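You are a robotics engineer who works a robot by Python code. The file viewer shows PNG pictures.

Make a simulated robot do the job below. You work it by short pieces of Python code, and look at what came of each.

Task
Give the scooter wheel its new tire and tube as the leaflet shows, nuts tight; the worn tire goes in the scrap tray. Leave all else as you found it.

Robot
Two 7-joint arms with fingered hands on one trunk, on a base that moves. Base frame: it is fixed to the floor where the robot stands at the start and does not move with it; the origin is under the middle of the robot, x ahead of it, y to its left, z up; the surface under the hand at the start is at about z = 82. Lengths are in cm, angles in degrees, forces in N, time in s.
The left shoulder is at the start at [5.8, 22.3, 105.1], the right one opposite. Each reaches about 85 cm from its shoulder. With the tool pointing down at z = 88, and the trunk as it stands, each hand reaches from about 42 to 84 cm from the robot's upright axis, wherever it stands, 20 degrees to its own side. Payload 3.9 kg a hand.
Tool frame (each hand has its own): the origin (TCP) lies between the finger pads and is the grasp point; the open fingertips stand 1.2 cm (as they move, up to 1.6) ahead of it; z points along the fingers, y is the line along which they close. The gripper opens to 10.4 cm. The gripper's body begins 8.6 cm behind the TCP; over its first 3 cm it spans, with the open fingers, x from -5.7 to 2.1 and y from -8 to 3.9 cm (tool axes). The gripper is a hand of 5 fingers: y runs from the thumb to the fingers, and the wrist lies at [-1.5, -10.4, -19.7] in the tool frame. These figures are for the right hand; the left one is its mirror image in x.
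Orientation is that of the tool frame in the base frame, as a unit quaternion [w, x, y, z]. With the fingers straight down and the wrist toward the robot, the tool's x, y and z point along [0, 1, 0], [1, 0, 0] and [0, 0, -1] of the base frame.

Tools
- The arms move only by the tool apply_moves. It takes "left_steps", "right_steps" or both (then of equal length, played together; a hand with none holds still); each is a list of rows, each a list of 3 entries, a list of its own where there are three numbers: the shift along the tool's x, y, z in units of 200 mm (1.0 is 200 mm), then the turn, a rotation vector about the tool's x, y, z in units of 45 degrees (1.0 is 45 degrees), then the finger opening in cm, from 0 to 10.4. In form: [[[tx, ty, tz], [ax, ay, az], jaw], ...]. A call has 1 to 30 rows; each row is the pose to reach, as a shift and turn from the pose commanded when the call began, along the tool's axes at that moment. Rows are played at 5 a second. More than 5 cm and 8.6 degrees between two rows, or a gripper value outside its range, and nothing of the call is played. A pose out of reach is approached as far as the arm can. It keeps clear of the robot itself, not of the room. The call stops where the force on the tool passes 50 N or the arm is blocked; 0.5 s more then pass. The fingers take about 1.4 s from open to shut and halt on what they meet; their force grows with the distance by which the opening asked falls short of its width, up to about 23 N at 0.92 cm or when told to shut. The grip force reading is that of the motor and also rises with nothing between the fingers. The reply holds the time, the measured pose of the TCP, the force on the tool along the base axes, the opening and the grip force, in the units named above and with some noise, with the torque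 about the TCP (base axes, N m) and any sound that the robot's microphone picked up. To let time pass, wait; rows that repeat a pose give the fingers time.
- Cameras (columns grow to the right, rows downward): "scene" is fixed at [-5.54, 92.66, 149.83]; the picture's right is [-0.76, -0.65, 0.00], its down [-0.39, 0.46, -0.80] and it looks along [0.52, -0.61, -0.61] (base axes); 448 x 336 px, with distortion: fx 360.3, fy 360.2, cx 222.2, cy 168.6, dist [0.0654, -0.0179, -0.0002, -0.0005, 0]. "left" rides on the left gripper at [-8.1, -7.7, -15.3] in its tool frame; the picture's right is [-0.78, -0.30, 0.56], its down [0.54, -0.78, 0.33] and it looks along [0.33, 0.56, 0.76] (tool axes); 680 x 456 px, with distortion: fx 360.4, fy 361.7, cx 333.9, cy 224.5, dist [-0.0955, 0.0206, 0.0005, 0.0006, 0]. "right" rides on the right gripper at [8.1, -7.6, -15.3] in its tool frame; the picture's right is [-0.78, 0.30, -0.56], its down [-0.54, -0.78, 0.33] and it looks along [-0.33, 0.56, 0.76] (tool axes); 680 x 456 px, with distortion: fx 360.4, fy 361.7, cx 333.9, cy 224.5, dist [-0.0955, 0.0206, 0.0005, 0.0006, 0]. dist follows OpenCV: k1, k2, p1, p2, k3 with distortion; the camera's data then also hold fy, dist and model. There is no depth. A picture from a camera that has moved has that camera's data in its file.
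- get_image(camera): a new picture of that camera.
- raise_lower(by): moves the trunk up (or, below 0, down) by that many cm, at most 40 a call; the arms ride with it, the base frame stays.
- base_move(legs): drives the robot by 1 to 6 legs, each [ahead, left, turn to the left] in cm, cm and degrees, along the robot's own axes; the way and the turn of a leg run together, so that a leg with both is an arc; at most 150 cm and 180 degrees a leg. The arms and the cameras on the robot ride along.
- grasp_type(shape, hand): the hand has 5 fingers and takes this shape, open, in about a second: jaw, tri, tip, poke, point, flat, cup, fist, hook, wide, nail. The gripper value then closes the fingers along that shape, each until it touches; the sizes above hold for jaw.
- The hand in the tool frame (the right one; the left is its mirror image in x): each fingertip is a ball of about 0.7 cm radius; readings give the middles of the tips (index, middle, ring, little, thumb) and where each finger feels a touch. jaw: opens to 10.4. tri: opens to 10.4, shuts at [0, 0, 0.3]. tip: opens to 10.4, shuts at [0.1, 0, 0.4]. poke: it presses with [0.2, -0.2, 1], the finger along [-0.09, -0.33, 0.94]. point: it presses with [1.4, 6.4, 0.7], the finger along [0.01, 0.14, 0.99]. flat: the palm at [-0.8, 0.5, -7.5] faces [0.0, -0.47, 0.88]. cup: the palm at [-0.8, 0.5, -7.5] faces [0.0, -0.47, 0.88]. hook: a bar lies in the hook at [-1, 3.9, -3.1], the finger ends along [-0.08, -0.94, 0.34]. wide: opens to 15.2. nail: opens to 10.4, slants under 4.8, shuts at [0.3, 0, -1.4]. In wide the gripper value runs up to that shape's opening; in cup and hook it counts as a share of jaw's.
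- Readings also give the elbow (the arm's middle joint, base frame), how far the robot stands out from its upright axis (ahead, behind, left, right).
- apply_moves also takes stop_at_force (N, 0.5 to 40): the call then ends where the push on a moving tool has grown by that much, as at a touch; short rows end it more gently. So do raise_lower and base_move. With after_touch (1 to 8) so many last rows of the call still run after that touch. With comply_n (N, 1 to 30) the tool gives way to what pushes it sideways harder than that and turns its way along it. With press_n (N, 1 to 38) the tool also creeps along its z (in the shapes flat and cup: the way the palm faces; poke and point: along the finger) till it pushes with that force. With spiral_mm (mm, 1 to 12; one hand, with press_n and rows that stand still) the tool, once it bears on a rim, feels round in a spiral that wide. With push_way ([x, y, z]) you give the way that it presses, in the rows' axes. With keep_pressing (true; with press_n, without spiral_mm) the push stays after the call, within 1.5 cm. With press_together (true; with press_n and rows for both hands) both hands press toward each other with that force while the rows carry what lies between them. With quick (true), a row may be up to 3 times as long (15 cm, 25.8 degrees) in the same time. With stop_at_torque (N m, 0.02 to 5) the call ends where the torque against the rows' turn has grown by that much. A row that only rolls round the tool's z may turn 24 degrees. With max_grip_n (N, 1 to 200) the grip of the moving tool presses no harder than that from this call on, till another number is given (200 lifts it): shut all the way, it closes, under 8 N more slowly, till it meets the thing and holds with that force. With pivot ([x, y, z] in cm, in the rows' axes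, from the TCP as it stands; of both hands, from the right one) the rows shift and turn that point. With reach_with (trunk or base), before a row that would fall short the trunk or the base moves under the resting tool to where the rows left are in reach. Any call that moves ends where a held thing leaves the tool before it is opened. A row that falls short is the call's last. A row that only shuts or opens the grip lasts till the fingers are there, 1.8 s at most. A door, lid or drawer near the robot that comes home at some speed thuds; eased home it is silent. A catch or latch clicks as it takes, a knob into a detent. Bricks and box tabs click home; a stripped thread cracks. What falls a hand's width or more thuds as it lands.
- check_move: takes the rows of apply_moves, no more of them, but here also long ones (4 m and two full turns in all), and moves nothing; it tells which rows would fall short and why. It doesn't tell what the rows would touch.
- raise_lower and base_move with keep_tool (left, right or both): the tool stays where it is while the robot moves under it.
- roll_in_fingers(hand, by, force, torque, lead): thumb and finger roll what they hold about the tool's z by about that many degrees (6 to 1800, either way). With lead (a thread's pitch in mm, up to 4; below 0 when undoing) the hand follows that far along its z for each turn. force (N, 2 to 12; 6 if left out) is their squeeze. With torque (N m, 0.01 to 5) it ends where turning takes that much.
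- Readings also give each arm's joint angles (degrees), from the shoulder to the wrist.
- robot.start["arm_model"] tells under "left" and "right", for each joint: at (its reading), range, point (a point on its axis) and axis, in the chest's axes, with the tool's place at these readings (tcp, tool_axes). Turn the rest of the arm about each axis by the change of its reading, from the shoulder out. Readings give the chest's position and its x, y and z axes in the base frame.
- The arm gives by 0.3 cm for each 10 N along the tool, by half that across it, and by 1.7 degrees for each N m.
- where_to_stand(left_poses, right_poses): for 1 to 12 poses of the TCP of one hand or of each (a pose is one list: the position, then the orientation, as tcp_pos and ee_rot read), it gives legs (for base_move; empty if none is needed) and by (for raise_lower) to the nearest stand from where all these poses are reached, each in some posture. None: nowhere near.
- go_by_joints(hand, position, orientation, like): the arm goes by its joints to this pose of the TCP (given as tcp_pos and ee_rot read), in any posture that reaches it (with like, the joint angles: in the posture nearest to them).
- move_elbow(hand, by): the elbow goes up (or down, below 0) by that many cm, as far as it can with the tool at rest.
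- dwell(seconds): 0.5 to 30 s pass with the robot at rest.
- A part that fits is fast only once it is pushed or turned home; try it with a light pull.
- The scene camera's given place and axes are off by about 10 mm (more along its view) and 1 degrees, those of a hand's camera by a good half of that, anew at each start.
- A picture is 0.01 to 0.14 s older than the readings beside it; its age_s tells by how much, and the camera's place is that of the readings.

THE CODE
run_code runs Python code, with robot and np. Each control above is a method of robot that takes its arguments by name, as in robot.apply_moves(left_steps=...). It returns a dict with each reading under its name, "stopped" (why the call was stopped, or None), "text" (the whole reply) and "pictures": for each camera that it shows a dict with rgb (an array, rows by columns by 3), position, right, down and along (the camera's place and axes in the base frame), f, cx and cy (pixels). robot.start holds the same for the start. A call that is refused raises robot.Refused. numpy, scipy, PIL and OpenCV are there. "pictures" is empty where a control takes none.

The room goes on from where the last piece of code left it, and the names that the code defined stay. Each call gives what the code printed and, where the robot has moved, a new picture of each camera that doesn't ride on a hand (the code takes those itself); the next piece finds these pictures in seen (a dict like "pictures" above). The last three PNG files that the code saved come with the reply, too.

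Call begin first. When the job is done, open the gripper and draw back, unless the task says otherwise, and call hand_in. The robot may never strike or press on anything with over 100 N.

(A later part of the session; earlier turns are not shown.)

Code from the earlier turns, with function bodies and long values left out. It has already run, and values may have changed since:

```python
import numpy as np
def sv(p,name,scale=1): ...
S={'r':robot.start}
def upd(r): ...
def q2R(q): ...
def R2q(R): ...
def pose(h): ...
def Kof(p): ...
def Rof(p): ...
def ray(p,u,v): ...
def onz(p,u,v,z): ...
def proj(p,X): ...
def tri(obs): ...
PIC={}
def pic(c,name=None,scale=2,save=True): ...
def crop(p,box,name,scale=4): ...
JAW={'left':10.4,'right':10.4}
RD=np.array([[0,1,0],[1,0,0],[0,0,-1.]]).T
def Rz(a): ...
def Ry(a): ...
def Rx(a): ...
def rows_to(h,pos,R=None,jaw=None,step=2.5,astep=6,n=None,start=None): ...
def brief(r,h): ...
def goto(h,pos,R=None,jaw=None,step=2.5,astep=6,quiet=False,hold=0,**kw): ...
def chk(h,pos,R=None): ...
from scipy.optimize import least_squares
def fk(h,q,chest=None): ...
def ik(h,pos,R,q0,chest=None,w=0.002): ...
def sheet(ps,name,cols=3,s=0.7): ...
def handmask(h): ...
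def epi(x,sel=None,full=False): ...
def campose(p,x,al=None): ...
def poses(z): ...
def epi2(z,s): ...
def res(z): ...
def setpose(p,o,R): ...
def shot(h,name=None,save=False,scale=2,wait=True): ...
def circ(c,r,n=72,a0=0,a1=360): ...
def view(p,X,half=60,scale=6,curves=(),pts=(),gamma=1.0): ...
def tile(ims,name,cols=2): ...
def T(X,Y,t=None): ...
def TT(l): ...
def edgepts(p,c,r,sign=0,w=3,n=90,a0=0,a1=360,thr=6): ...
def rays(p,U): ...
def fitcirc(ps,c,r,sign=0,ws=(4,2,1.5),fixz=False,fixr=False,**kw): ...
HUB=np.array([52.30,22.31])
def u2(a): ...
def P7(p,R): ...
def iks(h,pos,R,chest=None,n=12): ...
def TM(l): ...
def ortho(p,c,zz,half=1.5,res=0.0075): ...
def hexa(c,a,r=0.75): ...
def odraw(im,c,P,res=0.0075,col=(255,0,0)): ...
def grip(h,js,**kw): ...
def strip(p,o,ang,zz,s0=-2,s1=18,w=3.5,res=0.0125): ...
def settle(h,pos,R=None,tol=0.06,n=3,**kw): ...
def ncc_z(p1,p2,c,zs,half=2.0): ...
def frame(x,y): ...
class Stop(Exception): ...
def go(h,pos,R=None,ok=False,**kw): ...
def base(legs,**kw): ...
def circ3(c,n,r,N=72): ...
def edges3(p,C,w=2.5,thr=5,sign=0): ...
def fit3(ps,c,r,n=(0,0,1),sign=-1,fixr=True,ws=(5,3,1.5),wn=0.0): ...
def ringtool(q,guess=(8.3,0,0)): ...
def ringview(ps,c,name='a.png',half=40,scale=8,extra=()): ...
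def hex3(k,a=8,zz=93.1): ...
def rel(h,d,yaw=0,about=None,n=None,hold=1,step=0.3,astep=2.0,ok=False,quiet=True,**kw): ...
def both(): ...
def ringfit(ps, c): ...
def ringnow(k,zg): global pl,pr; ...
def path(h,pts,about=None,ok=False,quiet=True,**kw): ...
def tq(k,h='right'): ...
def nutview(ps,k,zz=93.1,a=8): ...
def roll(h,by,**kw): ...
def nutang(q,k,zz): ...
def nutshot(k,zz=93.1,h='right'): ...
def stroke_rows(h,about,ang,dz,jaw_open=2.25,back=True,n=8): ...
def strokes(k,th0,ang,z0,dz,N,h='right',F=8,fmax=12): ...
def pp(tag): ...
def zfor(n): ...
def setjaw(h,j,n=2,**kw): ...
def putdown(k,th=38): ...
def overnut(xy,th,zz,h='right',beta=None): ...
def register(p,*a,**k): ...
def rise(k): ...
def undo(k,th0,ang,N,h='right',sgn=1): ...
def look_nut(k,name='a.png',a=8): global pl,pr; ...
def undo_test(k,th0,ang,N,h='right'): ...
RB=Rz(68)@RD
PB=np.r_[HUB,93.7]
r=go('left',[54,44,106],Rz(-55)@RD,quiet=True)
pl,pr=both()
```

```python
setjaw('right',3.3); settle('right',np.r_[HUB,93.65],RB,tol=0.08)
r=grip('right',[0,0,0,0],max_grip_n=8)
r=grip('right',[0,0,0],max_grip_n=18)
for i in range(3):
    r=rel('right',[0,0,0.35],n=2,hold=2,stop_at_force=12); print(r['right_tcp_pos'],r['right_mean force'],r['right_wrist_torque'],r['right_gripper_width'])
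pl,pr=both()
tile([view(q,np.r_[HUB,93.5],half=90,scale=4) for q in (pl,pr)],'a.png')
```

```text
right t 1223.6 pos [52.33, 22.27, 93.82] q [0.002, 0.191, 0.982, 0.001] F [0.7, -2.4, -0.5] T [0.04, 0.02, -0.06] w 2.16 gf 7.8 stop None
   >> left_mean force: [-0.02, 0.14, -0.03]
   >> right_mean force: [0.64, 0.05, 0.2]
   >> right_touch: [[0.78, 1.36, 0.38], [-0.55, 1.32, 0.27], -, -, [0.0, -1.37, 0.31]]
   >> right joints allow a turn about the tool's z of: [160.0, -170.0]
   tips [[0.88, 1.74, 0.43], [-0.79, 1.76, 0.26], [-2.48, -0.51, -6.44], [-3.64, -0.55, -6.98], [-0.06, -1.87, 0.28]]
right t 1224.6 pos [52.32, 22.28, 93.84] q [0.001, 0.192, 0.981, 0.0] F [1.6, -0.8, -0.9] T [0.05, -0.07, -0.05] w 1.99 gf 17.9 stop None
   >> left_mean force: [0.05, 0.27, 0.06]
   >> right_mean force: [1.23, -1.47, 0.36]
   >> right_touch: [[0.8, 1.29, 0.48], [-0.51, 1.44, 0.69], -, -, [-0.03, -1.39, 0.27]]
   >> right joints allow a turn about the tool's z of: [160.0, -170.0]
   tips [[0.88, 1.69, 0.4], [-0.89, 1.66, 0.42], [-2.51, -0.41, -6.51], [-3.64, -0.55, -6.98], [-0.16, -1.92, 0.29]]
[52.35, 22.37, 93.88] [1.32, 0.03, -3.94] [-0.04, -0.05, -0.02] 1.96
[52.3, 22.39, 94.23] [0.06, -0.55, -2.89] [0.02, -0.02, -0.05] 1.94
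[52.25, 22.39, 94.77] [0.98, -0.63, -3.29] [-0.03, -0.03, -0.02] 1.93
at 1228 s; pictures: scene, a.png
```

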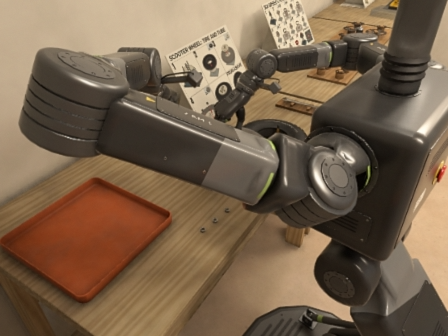

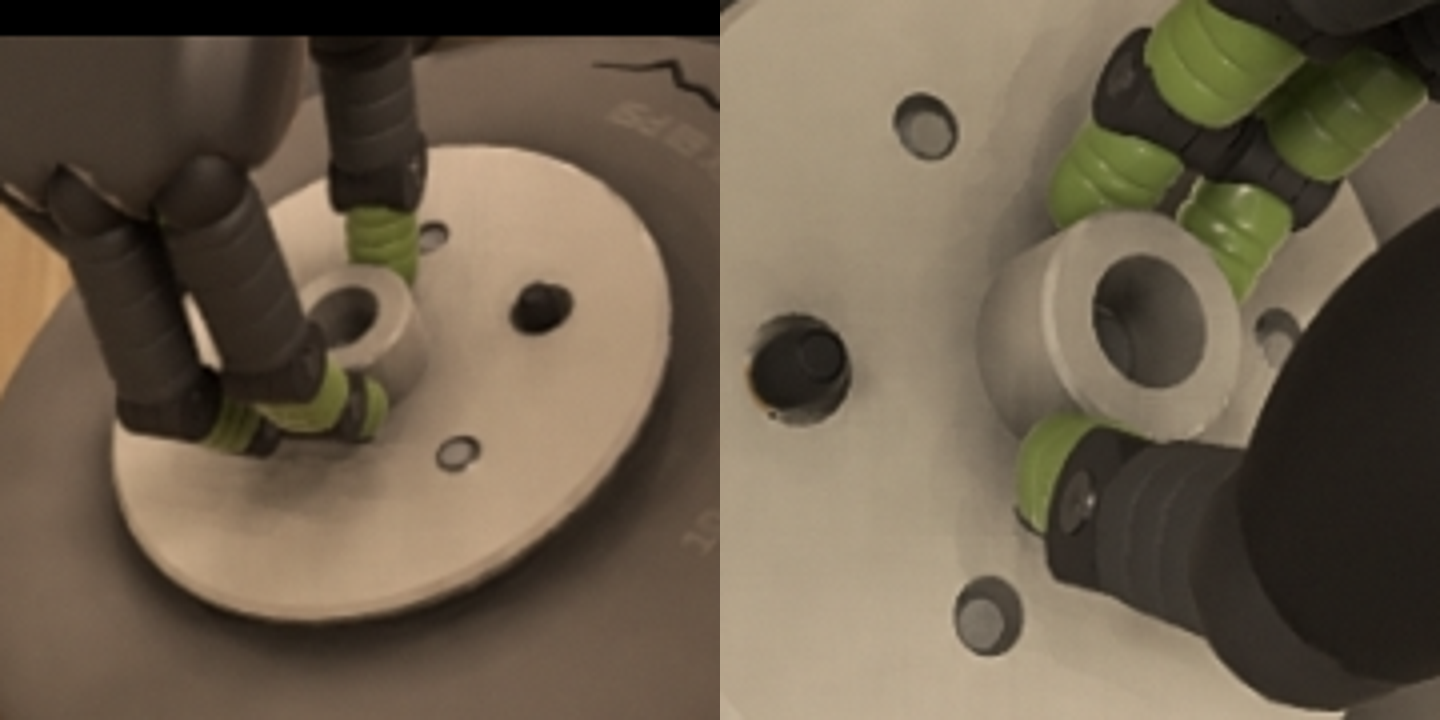

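```python
for i in range(4):
    r=rel('right',[0,0,0.8 if i<3 else 3.5],step=0.4,hold=2,stop_at_force=6); print(r['right_tcp_pos'],r['right_mean force'],r['right_wrist_torque'],r['right_gripper_width'])
pl=shot('left','a'); pr=shot('right','b',wait=False)
```

```text
[52.24, 22.4, 95.53] [0.26, -0.8, -2.83] [-0.02, 0.01, -0.01] 1.93
[52.27, 22.44, 96.47] [0.25, -0.44, -3.0] [-0.02, 0.0, 0.0] 1.93
[52.32, 22.38, 97.24] [0.47, -0.16, -2.94] [-0.02, 0.02, 0.01] 1.98
[52.23, 22.31, 100.63] [0.15, 0.31, -2.81] [0.0, -0.03, 0.0] 1.85
at 1234 s; pictures: scene, a.png, b.png
```

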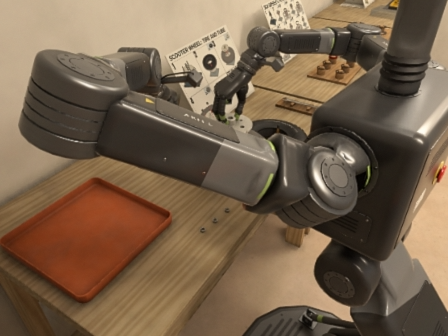

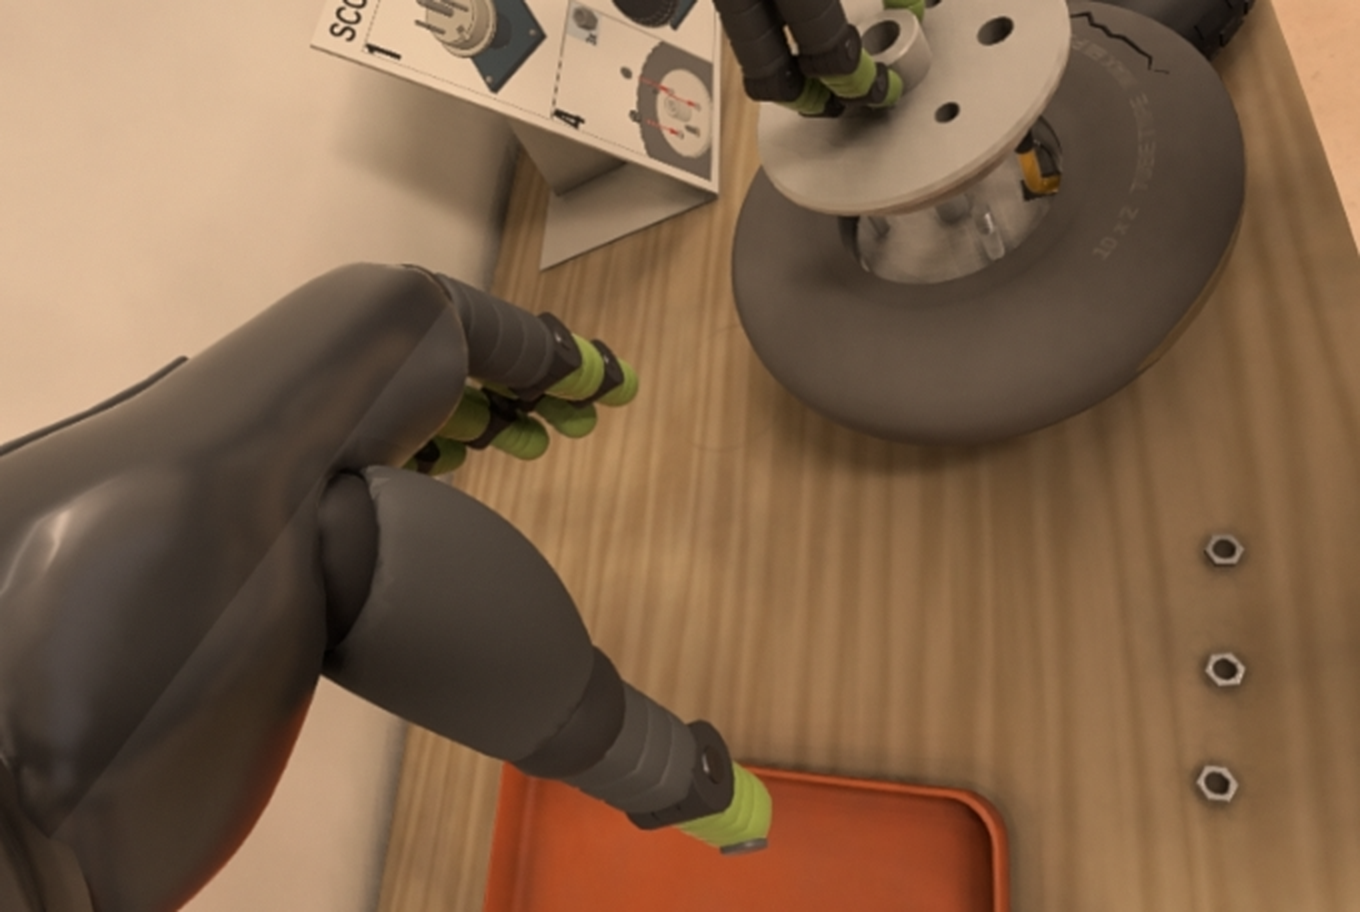

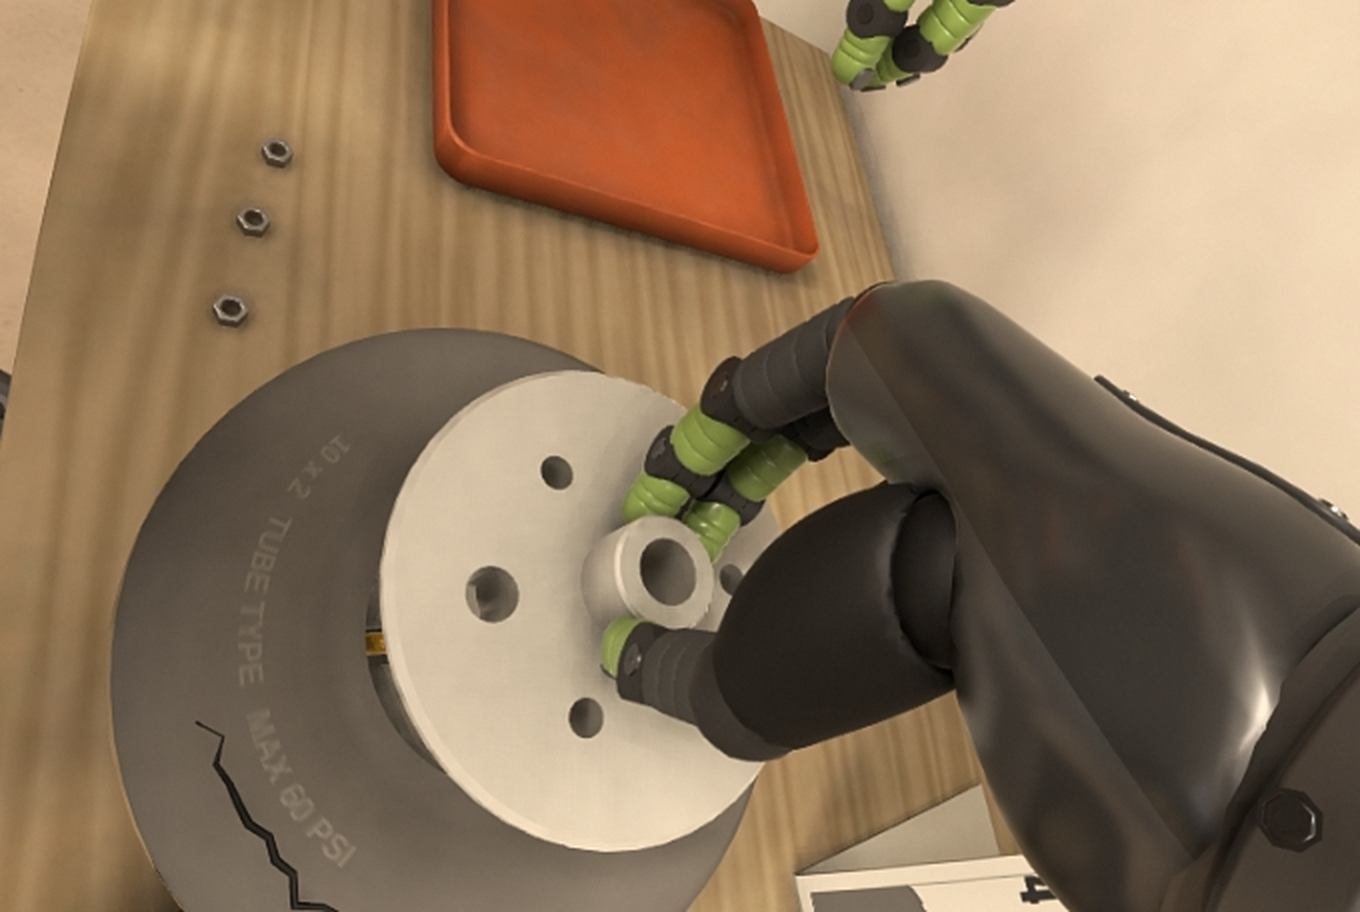

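```python
r=go('left',[46,68,112],Rz(-30)@RD,quiet=True)
RIMP=np.array([66.,41.5])
r=go('right',np.r_[RIMP,100.5],RB,step=1.5,hold=1); print(r['right_joint angles'])
r=go('right',np.r_[RIMP,88.5],RB,step=1.0,hold=1,stop_at_force=5)
r=go('right',np.r_[RIMP,84.5],RB,step=0.25,stop_at_force=3,ok=True)
r=upd(robot.dwell(seconds=0.6)); brief(r,'right')
pr=shot('right','b',wait=False)
```

```text
right t 1241.1 pos [66.15, 41.57, 100.56] q [0.003, 0.192, 0.981, 0.001] F [0.3, 0.0, -2.7] T [0.02, -0.02, -0.02] w 1.93 gf 18.3 stop None
   >> right_touch: [[0.81, 1.4, 0.35], [-0.69, 1.17, 0.49], -, -, [-0.07, -1.26, 0.28]]
   >> right joints allow a turn about the tool's z of: [120.0, -30.0]
[90.0, 6.3, -81.1, 58.8, 94.6, -60.5, -18.3]
right t 1246.3 pos [65.93, 41.36, 88.44] q [-0.002, 0.189, 0.982, 0.003] F [-0.2, -0.4, -3.1] T [-0.02, -0.04, -0.02] w 1.92 gf 17.8 stop None
   >> right_touch: [[0.78, 1.33, 0.5], [-0.73, 1.24, 0.34], -, -, [0.0, -1.31, 0.31]]
   >> right joints allow a turn about the tool's z of: [110.0, -30.0]
right t 1249.3 pos [65.94, 41.55, 86.15] q [0.001, 0.19, 0.982, 0.001] F [0.5, -0.3, -2.1] T [0.04, -0.07, -0.01] w 1.92 gf 17.5 stop stopped in row 12 (right hand): the force on the tool changed by as much as was asked; the commanded pose now lies on the row's line, as far along as the tool got
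   >> right_touch: [[0.84, 1.29, 0.5], [-0.71, 1.19, 0.63], -, -, [-0.01, -1.44, 0.31]]
   >> right joints allow a turn about the tool's z of: [110.0, -20.0]
   >> stopped in row 12 (right hand): the force on the tool changed by as much as was asked; the commanded pose now lies on the row's line, as far along as the tool got
right t 1249.9 pos [65.92, 41.54, 86.15] q [0.001, 0.19, 0.982, 0.001] F [-0.1, 0.6, -2.4] T [0.03, -0.01, 0.0] w 1.92 gf 18.0 stop None
   >> left_mean force: [-0.3, 0.14, 0.03]
   >> right_mean force: [0.03, 0.17, -1.71]
   >> right_touch: [[0.84, 1.27, 0.46], [-0.71, 1.21, 0.56], -, -, [0.09, -1.38, 0.35]]
at 1250 s; pictures: scene, b.png
```

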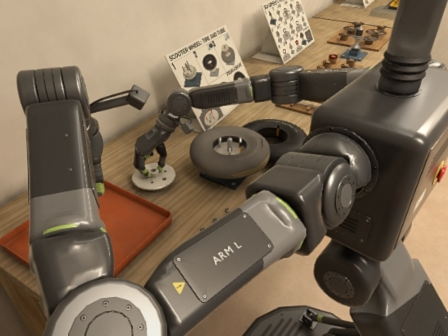

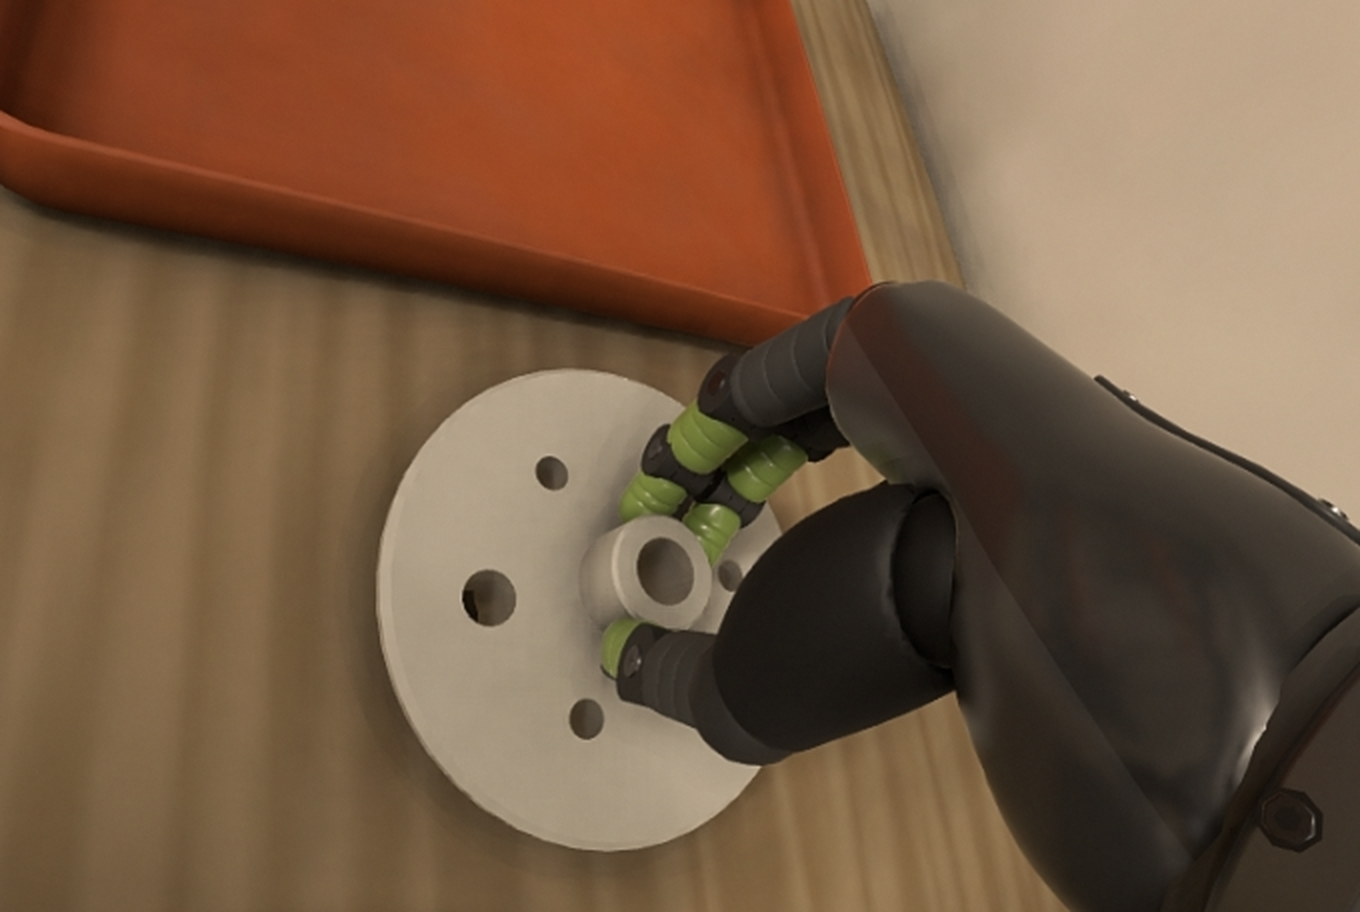

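```python
rel('right',[0,0,-0.15],n=1)
setjaw('right',3.2,1); setjaw('right',4.5,2)
r=rel('right',[0,0,4],step=1); q=shot('right'); PIC['rim0']=q
r=rel('right',[0,0,14],step=2.5,hold=0)
W2=[]
for pos,th in (([55,22,103],60),([53,17,102],10),([53,-2,104],20),([55,-6,100],70)):
    r=go('right',pos,Rz(th)@RD,quiet=True,jaw=8); W2.append(shot('right'))
r=go('left',[55,66,106],Rz(-30)@RD,quiet=True); TL=shot('left')
r=go('left',[58,76,110],Rz(-30)@RD,quiet=True); TL2=shot('left')
sheet(W2+[TL,TL2],'a.png',2,1.0)
```

```text
at 1273 s; pictures: scene, a.png
```

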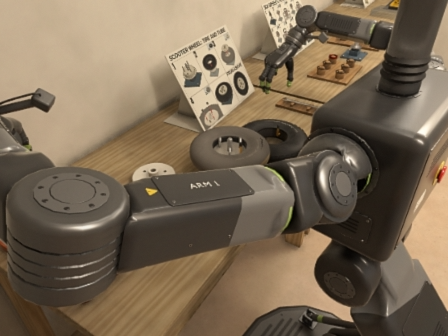

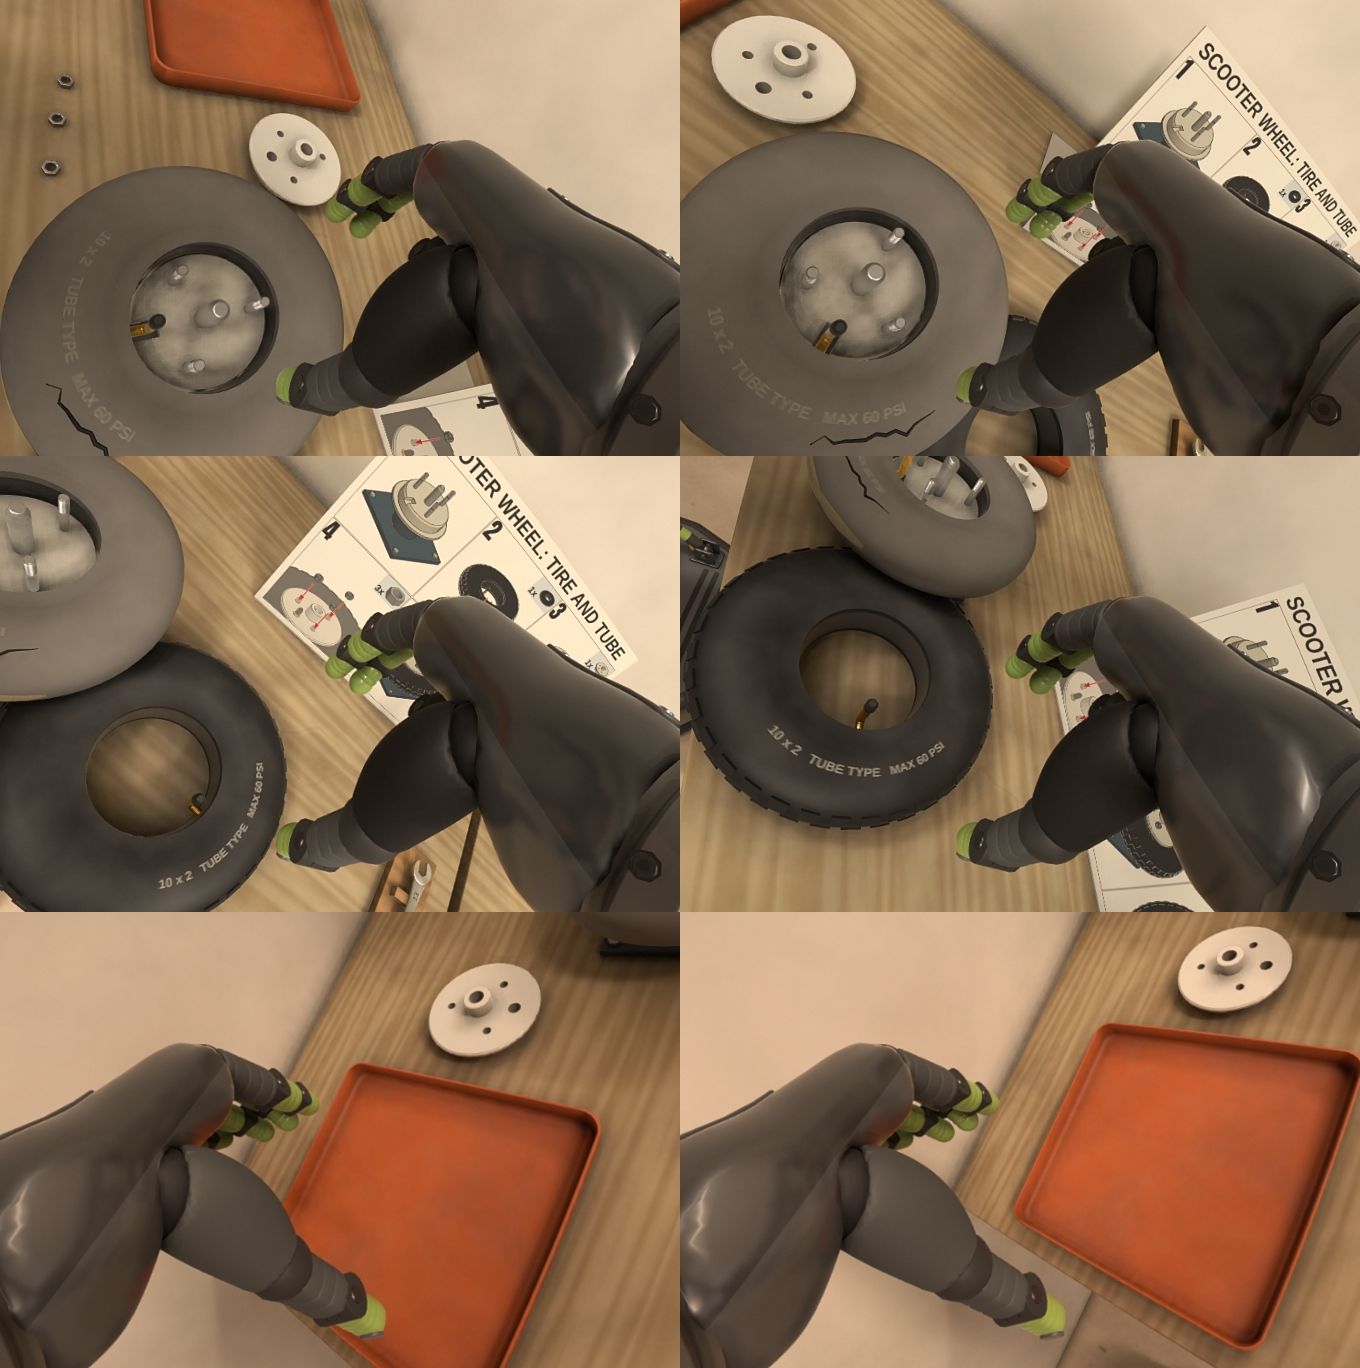

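```python
tile([view(W2[0],np.r_[HUB,91],half=100,scale=4,gamma=0.6),view(W2[1],np.r_[HUB,91],half=100,scale=4,gamma=0.6),view(W2[2],(155,315),half=100,scale=4,gamma=0.55),view(W2[3],(185,215),half=100,scale=4,gamma=0.55)],'a.png')
print('tray far-right corner',tri([(TL,355,1065-912),(TL2,1103-680,1025-912),(W2[0],359,102)]))
for nm,uv in (('near-right',(1360-680,1055-912)),('near-left',(1262-680,1348-912)),('far-left',(1015-680,1213-912)),('far-right',(1103-680,1025-912))): print(nm,onz(TL2,*uv,84.8))
```

```text
tray far-right corner (array([78.076, 53.791, 84.712]), [0.11, 0.01, 0.11])
near-right [49.679 49.61  84.8  ]
near-left [44.93  77.718 84.8  ]
far-left [74.032 82.253 84.8  ]
far-right [78.015 53.824 84.8  ]
at 1273 s; pictures: a.png
```

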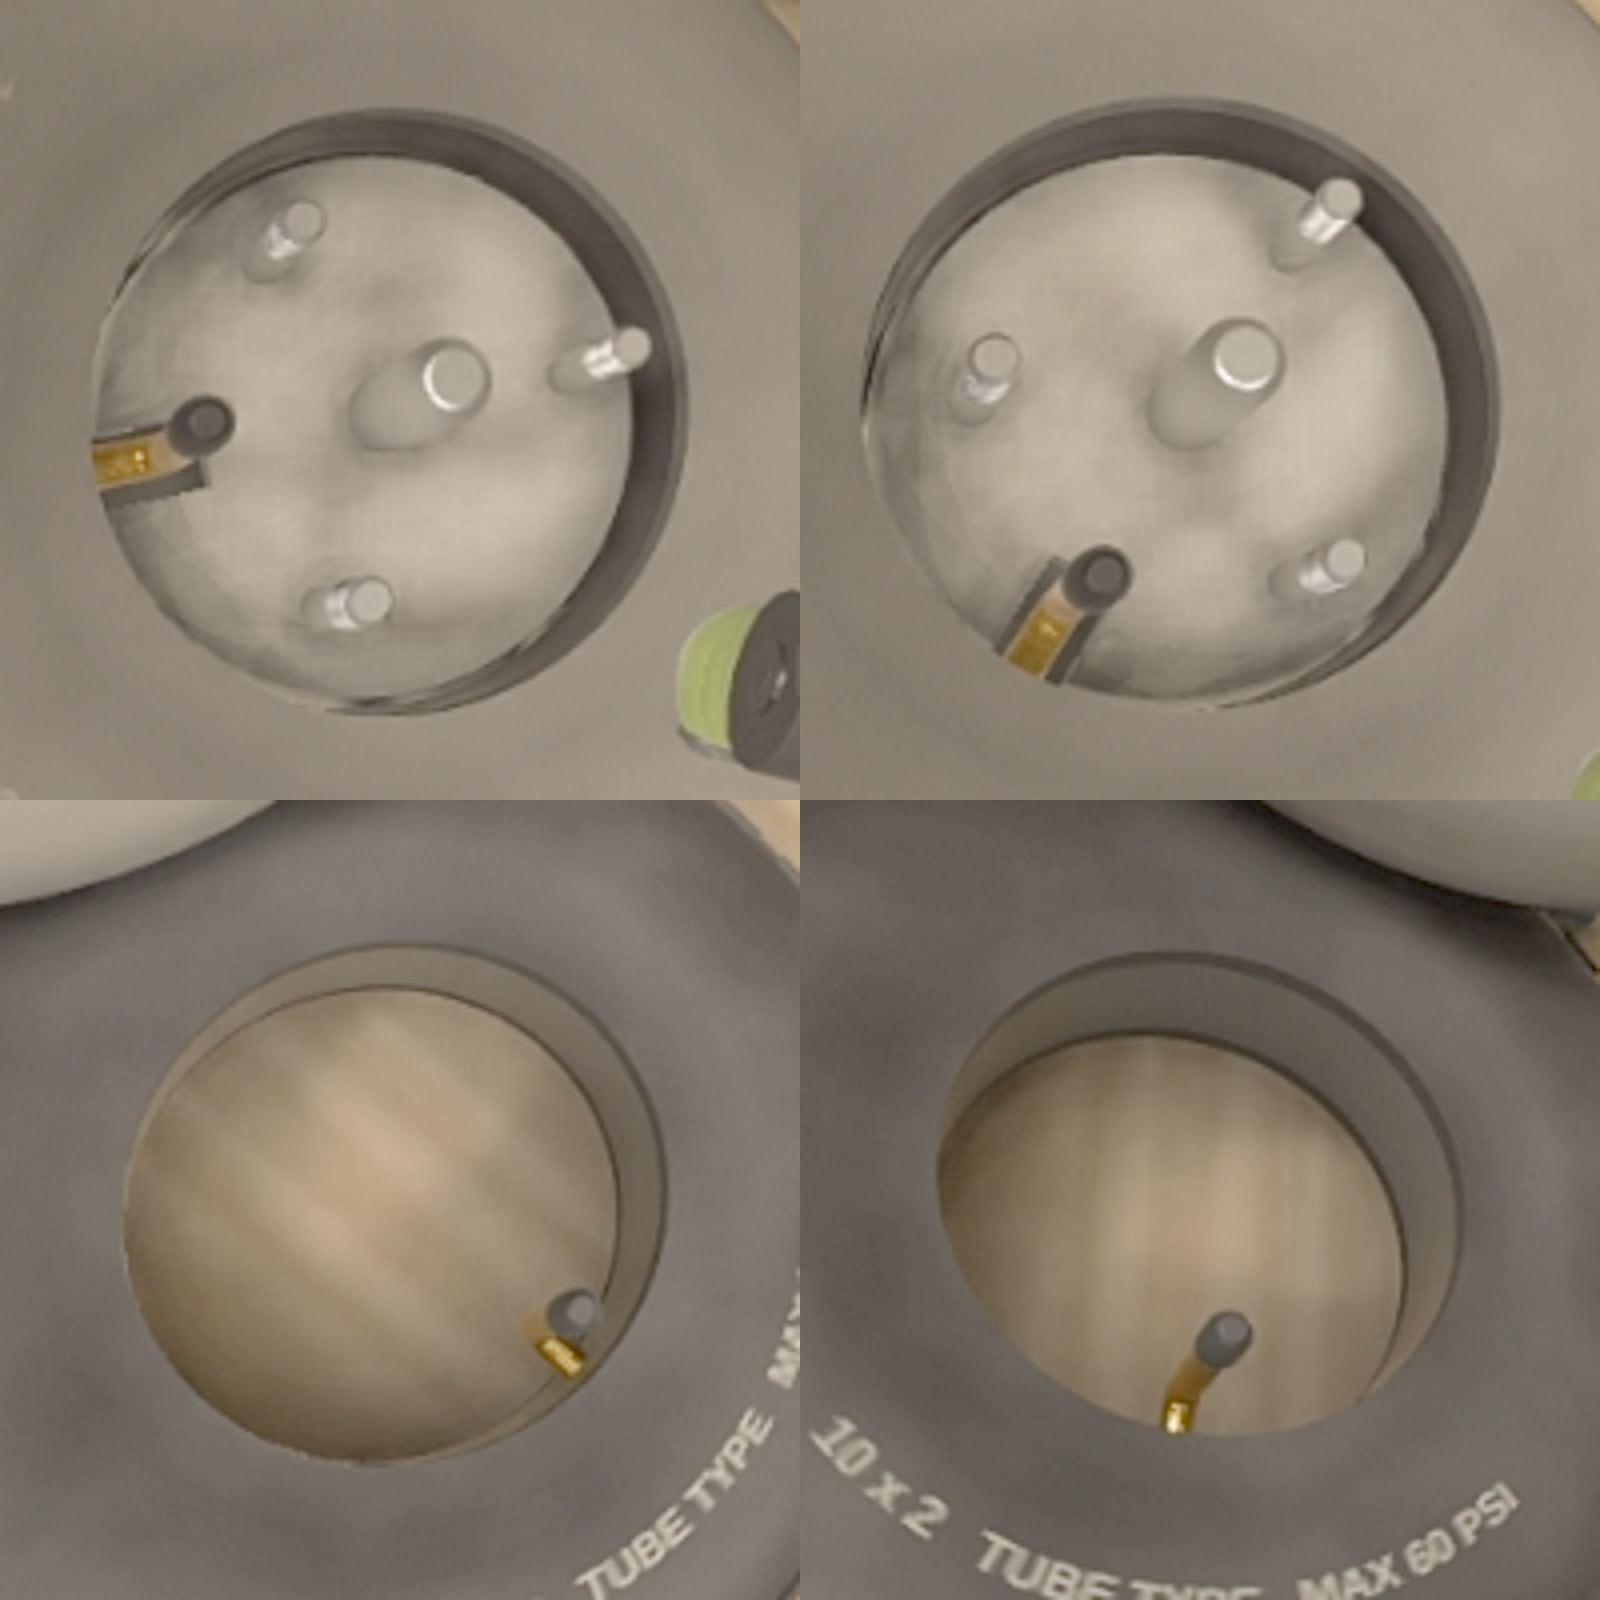

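```python
def circ_from(l,c0,r0,fixz=None):
    obs=[ray(*T(*a)) for a in l]
    def f(v): return [np.linalg.norm((o+d*(v[2]-o[2])/d[2])[:2]-v[:2])-v[3] for o,d in obs]+([] if fixz is None else [10*(v[2]-fixz)])
    s=least_squares(f,np.r_[c0,r0]); return s.x,np.std(s.fun).round(3)
print('old hole top',circ_from([(400,108),(689,410),(400,716),(90,400),(600,190),(600,630),(175,195),(1185,96),(1501,400),(1200,712),(862,400),(1410,180),(1410,622),(950,185)],[52.3,22.3,91.8],5.3))
print('lower half top',circ_from([(370,155),(632,420),(380,698),(550,225),(560,620),(180,235),(1160,154),(1448,420),(1360,228),(1385,610),(960,235)],[52.3,22.3,90],5.2))
print('new hole top',circ_from([(400,941),(669,1190),(390,1466),(122,1215),(590,1010),(205,1020),(590,1385),(200,1400),(1185,951),(1464,1215),(1225,1435),(936,1170),(1385,1030),(1010,1010),(1400,1370),(1020,1355)],[53,0,87.7],5.3))
print('new hole bottom',circ_from([(380,990),(617,1210),(545,1050),(200,1075),(1140,1037),(1400,1280),(1320,1110),(990,1085),(580,1335)],[53,0,83],5.3))
print('new valve top',TT([(581,1309),(1229,1330)]))
print('old valve top',TT([(205,422),(1103,573)]))
print('notch inner corner',TT([(205,487),(1117,600)]))
for q in W2[:2]: print(onz(q,*T(205,487)[1:],90) if q is W2[0] else onz(q,*T(1055,557)[1:],90))
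```

```text
old hole top (array([52.384, 22.361, 91.894,  5.328]), np.float64(0.044))
lower half top (array([52.375, 22.271, 89.759,  5.059]), np.float64(0.052))
new hole top (array([50.002,  2.514, 86.916,  5.308]), np.float64(0.047))
new hole bottom (array([49.967,  2.482, 82.893,  5.264]), np.float64(0.084))
new valve top (array([50.285, -1.337, 88.897]), [0.06, 0.06])
old valve top (array([48.542, 21.864, 93.654]), [0.02, 0.02])
notch inner corner (array([49.075, 21.19 , 89.961]), [0.04, 0.04])
[49.105 21.191 90.   ]
[48.988 22.449 90.   ]
at 1273 s; pictures: none, as the robot has not moved
```

```python
r=go('left',[42,80,116],Rz(-10)@RD,quiet=True)
r=go('right',[54,20,106],Rz(68)@RD,quiet=True)
r=upd(robot.grasp_type(shape='jaw',hand='right')); JAW['right']=10.4
def tiregrip(c,zmid,phi,al=9):
    R=Rz(phi)@RD@Rx(al); return np.r_[np.array(c)+9.1*u2(phi),zmid+0.52]-R[:,2]*0.33,R
PT_,RT_=tiregrip(HUB,89.75,68)
r=go('right',PT_+[0,0,6],RT_,jaw=9.0,hold=2); settle('right',PT_+[0,0,3.5],RT_); print(S['r']['right_joint angles'],S['r']['right_fingertips'])
r=go('right',PT_,RT_,step=0.4,stop_at_force=3,ok=True,hold=1); print(PT_)
pr=shot('right','a')
```

```text
right t 1281.7 pos [55.54, 30.87, 96.6] q [-0.018, 0.191, 0.978, -0.079] F [0.4, -0.3, 0.3] T [0.0, -0.04, 0.01] w 9.04 gf 0.0 stop None
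   >> left_mean force: [0.23, -0.03, 0.11]
   >> right_mean force: [0.14, 0.55, -0.41]
   >> right joints allow a turn about the tool's z of: [190.0, -100.0]
[90.2, 27.9, -92.8, 94.2, 88.8, -58.6, -2.1] [[0.52, 5.18, 0.41], [-1.05, 5.15, 0.37], [-2.66, 5.27, 0.0], [-4.28, 5.21, -1.69], [0.07, -5.31, 0.27]]
right t 1286.6 pos [55.79, 30.74, 90.58] q [-0.016, 0.192, 0.978, -0.078] F [-0.3, 0.1, 0.2] T [0.0, -0.02, 0.03] w 9.04 gf 0.1 stop None
   >> right joints allow a turn about the tool's z of: [190.0, -110.0]
[55.728 30.795 90.596]
at 1287 s; pictures: scene, a.png
```

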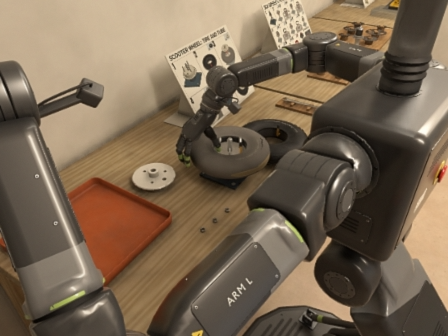

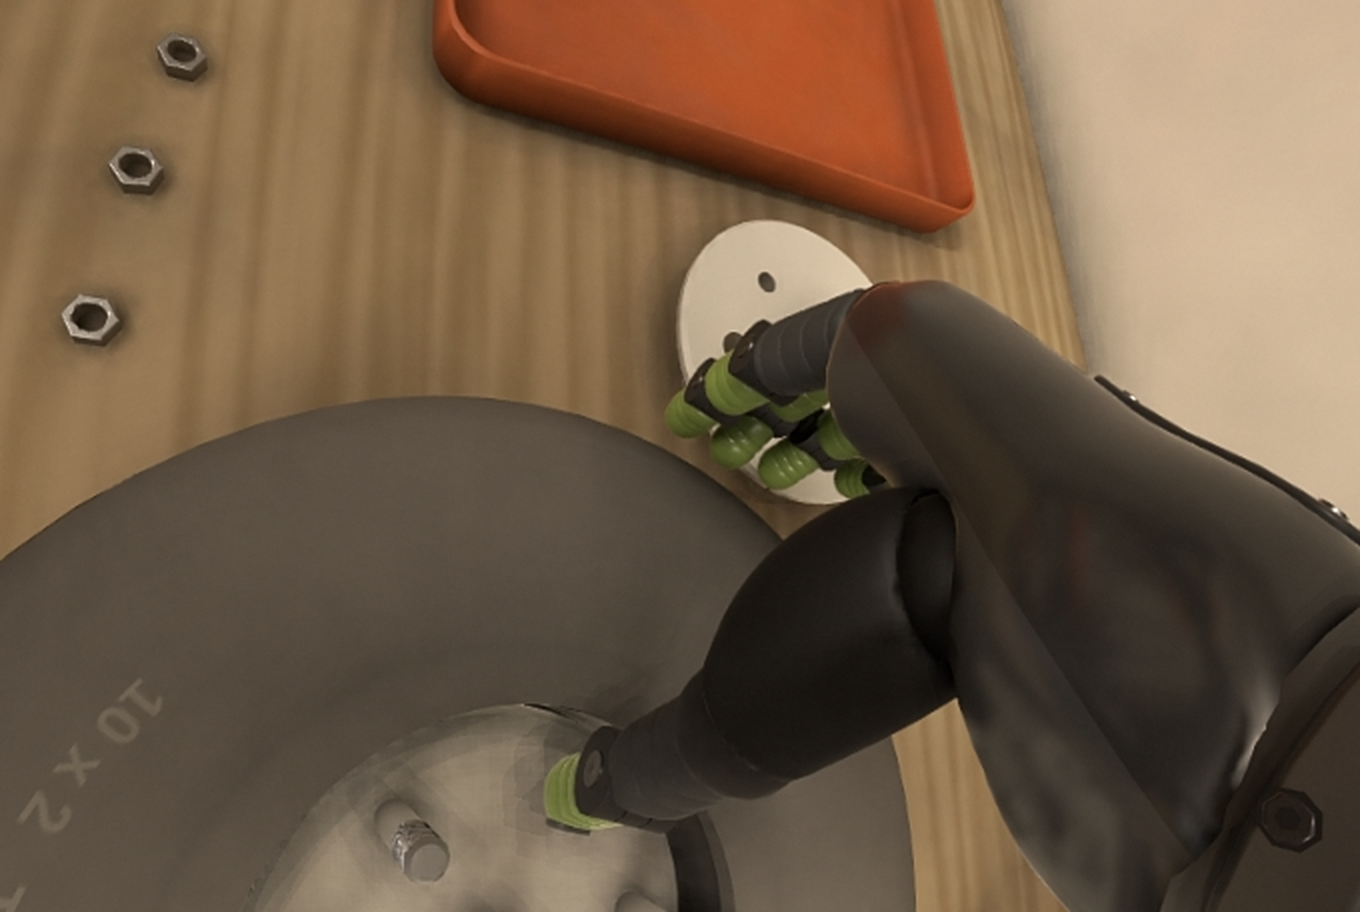

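```python
rel('right',[0,0,-0.12],n=1,stop_at_force=3,ok=True)
r=grip('right',[8.2,7.6,7.2,0,0],max_grip_n=10)
r=grip('right',[0,0,0],max_grip_n=200)
def st(h='right'):
    r=S['r']; p,R=pose(h); print(p,'F',r.get(h+'_mean force',r[h+'_wrist_force']),'Ttool',(R.T@np.array(r[h+'_wrist_torque'])).round(2),'w',r[h+'_gripper_width'],'gf',r[h+'_gripper_force'],'tipz',[t[2] for t in r[h+'_fingertips']])
st()
for i in range(3):
    path('right',[(0,0,0.15,0),(0,0,0.3,0),(0,0,0.3,0),(0,0,0.3,0)],stop_at_force=15); st()
pr=shot('right','a')
```

```text
right t 1290.3 pos [55.85, 30.75, 90.46] q [-0.017, 0.191, 0.978, -0.077] F [0.6, 0.2, 0.3] T [0.1, -0.03, 0.05] w 6.58 gf 9.9 stop None
   >> left_mean force: [0.12, 0.07, 0.09]
   >> right_mean force: [-0.12, -0.08, 0.03]
   >> right_touch: [[0.55, 3.32, 0.52], [-1.11, 3.35, 0.48], [-2.63, 3.11, 0.11], -, [0.05, -3.88, -0.01]]
   >> right joints allow a turn about the tool's z of: [190.0, -110.0]
   tips [[0.59, 3.9, 0.43], [-1.11, 4.07, 0.35], [-2.73, 3.61, -0.06], [-4.31, 3.59, -1.29], [0.04, -4.43, 0.3]]
right t 1291.0 pos [55.84, 30.73, 90.47] q [-0.017, 0.192, 0.978, -0.075] F [0.2, -0.3, -0.3] T [0.13, -0.04, 0.08] w 6.38 gf 22.9 stop None
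   >> left_mean force: [0.03, -0.05, 0.4]
   >> right_mean force: [-0.13, -0.17, 0.08]
   >> right_touch: [[0.54, 3.44, 0.47], [-1.08, 3.37, 0.35], [-2.66, 3.16, 0.11], -, [-0.02, -3.78, 0.06]]
   >> right joints allow a turn about the tool's z of: [190.0, -110.0]
   tips [[0.65, 3.8, 0.39], [-1.12, 3.94, 0.49], [-2.73, 3.61, -0.06], [-4.31, 3.4, -1.21], [-0.03, -4.3, 0.29]]
[55.84 30.73 90.47] F [-0.13, -0.17, 0.08] Ttool [-0.14 -0.   -0.08] w 6.38 gf 22.9 tipz [0.39, 0.49, -0.06, -1.21, 0.29]
[55.78 30.69 90.64] F [0.05, 0.24, -3.84] Ttool [-0.27  0.01 -0.  ] w 6.38 gf 23.3 tipz [0.39, 0.41, 0.03, -1.21, 0.29]
[55.84 30.66 90.86] F [-1.24, -1.26, -5.83] Ttool [-0.46 -0.02  0.03] w 6.38 gf 23.0 tipz [0.39, 0.41, 0.04, -1.21, 0.29]
[55.81 30.56 91.15] F [-2.28, -2.62, -7.38] Ttool [-0.61 -0.01  0.09] w 6.41 gf 23.6 tipz [0.39, 0.38, 0.04, -1.21, 0.29]
at 1295 s; pictures: scene, a.png
```

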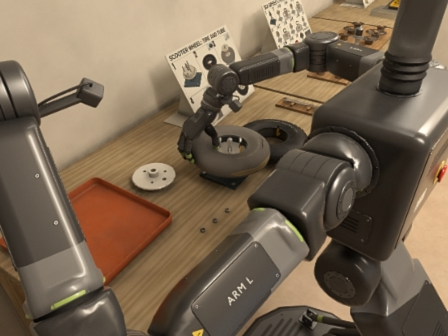

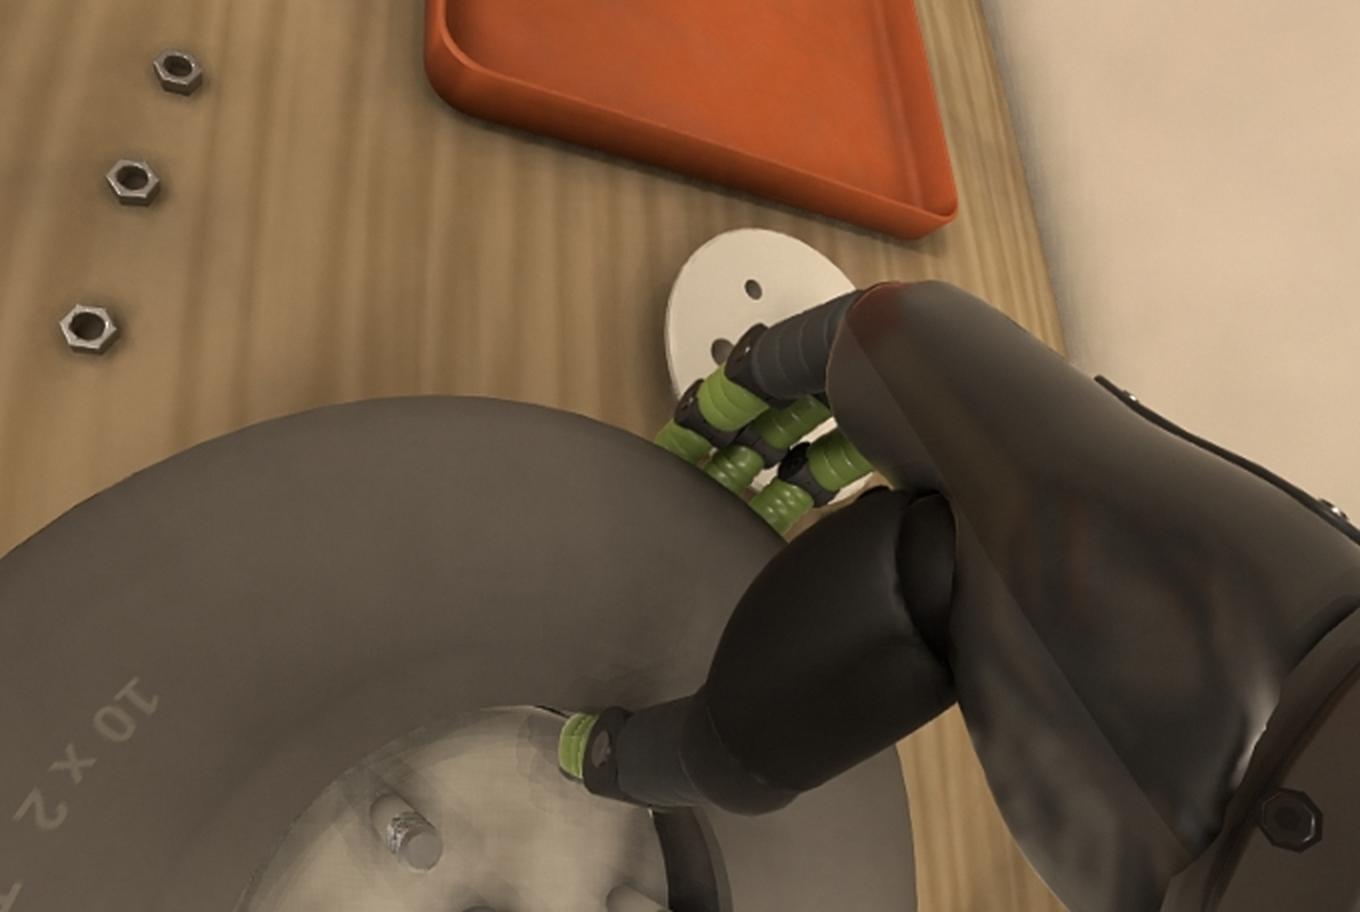

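```python
def relR(h,d,rv=(0,0,0),n=2,hold=2,ok=False,**kw):
    """shift d (base), rotation rv (degrees, tool axes)"""
    p0,R0=pose(h); d=R0.T@np.array(d,float)
    rows=[[list(d*k/n/20),list(np.array(rv,float)*k/n/45),float(JAW[h])] for k in range(1,n+1)]; rows+=[rows[-1]]*hold
    r=upd(robot.apply_moves(**{h+'_steps':rows},**kw))
    if r['stopped']:
        brief(r,h)
        if not ok: raise Stop(r['stopped'])
    return r
relR('right',[-0.1,-0.1,0.1],(1.2,0,0),stop_at_force=12); st()
for i in range(7):
    F=np.array(S['r']['right_mean force'])
    relR('right',np.r_[np.clip(F[:2]*0.03,-.15,.15),0.45],stop_at_force=10); st()
    if S['r']['right_mean force'][2]<-14: break
pr=shot('right','a')
```

```text
[55.75 30.65 91.32] F [-0.89, -0.26, -5.38] Ttool [-0.48 -0.02  0.05] w 6.42 gf 22.7 tipz [0.39, 0.38, 0.05, -1.21, 0.29]
[55.74 30.71 91.76] F [-0.66, 0.01, -5.7] Ttool [-0.48  0.01  0.06] w 6.42 gf 23.3 tipz [0.39, 0.38, 0.05, -1.21, 0.31]
[55.89 30.65 92.4 ] F [0.08, -0.2, -5.0] Ttool [-0.49  0.03 -0.04] w 6.42 gf 23.5 tipz [0.39, 0.38, 0.05, -1.21, 0.31]
[55.82 30.7  92.89] F [0.24, -0.07, -5.5] Ttool [-0.46 -0.01 -0.01] w 6.41 gf 22.9 tipz [0.39, 0.38, 0.05, -1.21, 0.31]
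[55.82 30.7  93.21] F [-0.07, -0.08, -5.03] Ttool [-0.47  0.01  0.02] w 6.41 gf 22.7 tipz [0.39, 0.38, 0.05, -1.21, 0.31]
[55.71 30.73 93.72] F [0.51, 0.14, -4.91] Ttool [-0.46 -0.   -0.07] w 6.41 gf 22.6 tipz [0.39, 0.38, 0.05, -1.21, 0.31]
[55.77 30.66 94.13] F [0.21, -0.23, -5.37] Ttool [-0.48 -0.   -0.  ] w 6.42 gf 22.3 tipz [0.39, 0.38, -0.01, -1.21, 0.28]
[55.78 30.59 94.62] F [-0.01, 0.34, -5.25] Ttool [-0.47  0.01  0.02] w 6.41 gf 23.0 tipz [0.39, 0.38, 0.04, -1.21, 0.36]
at 1304 s; pictures: scene, a.png
```

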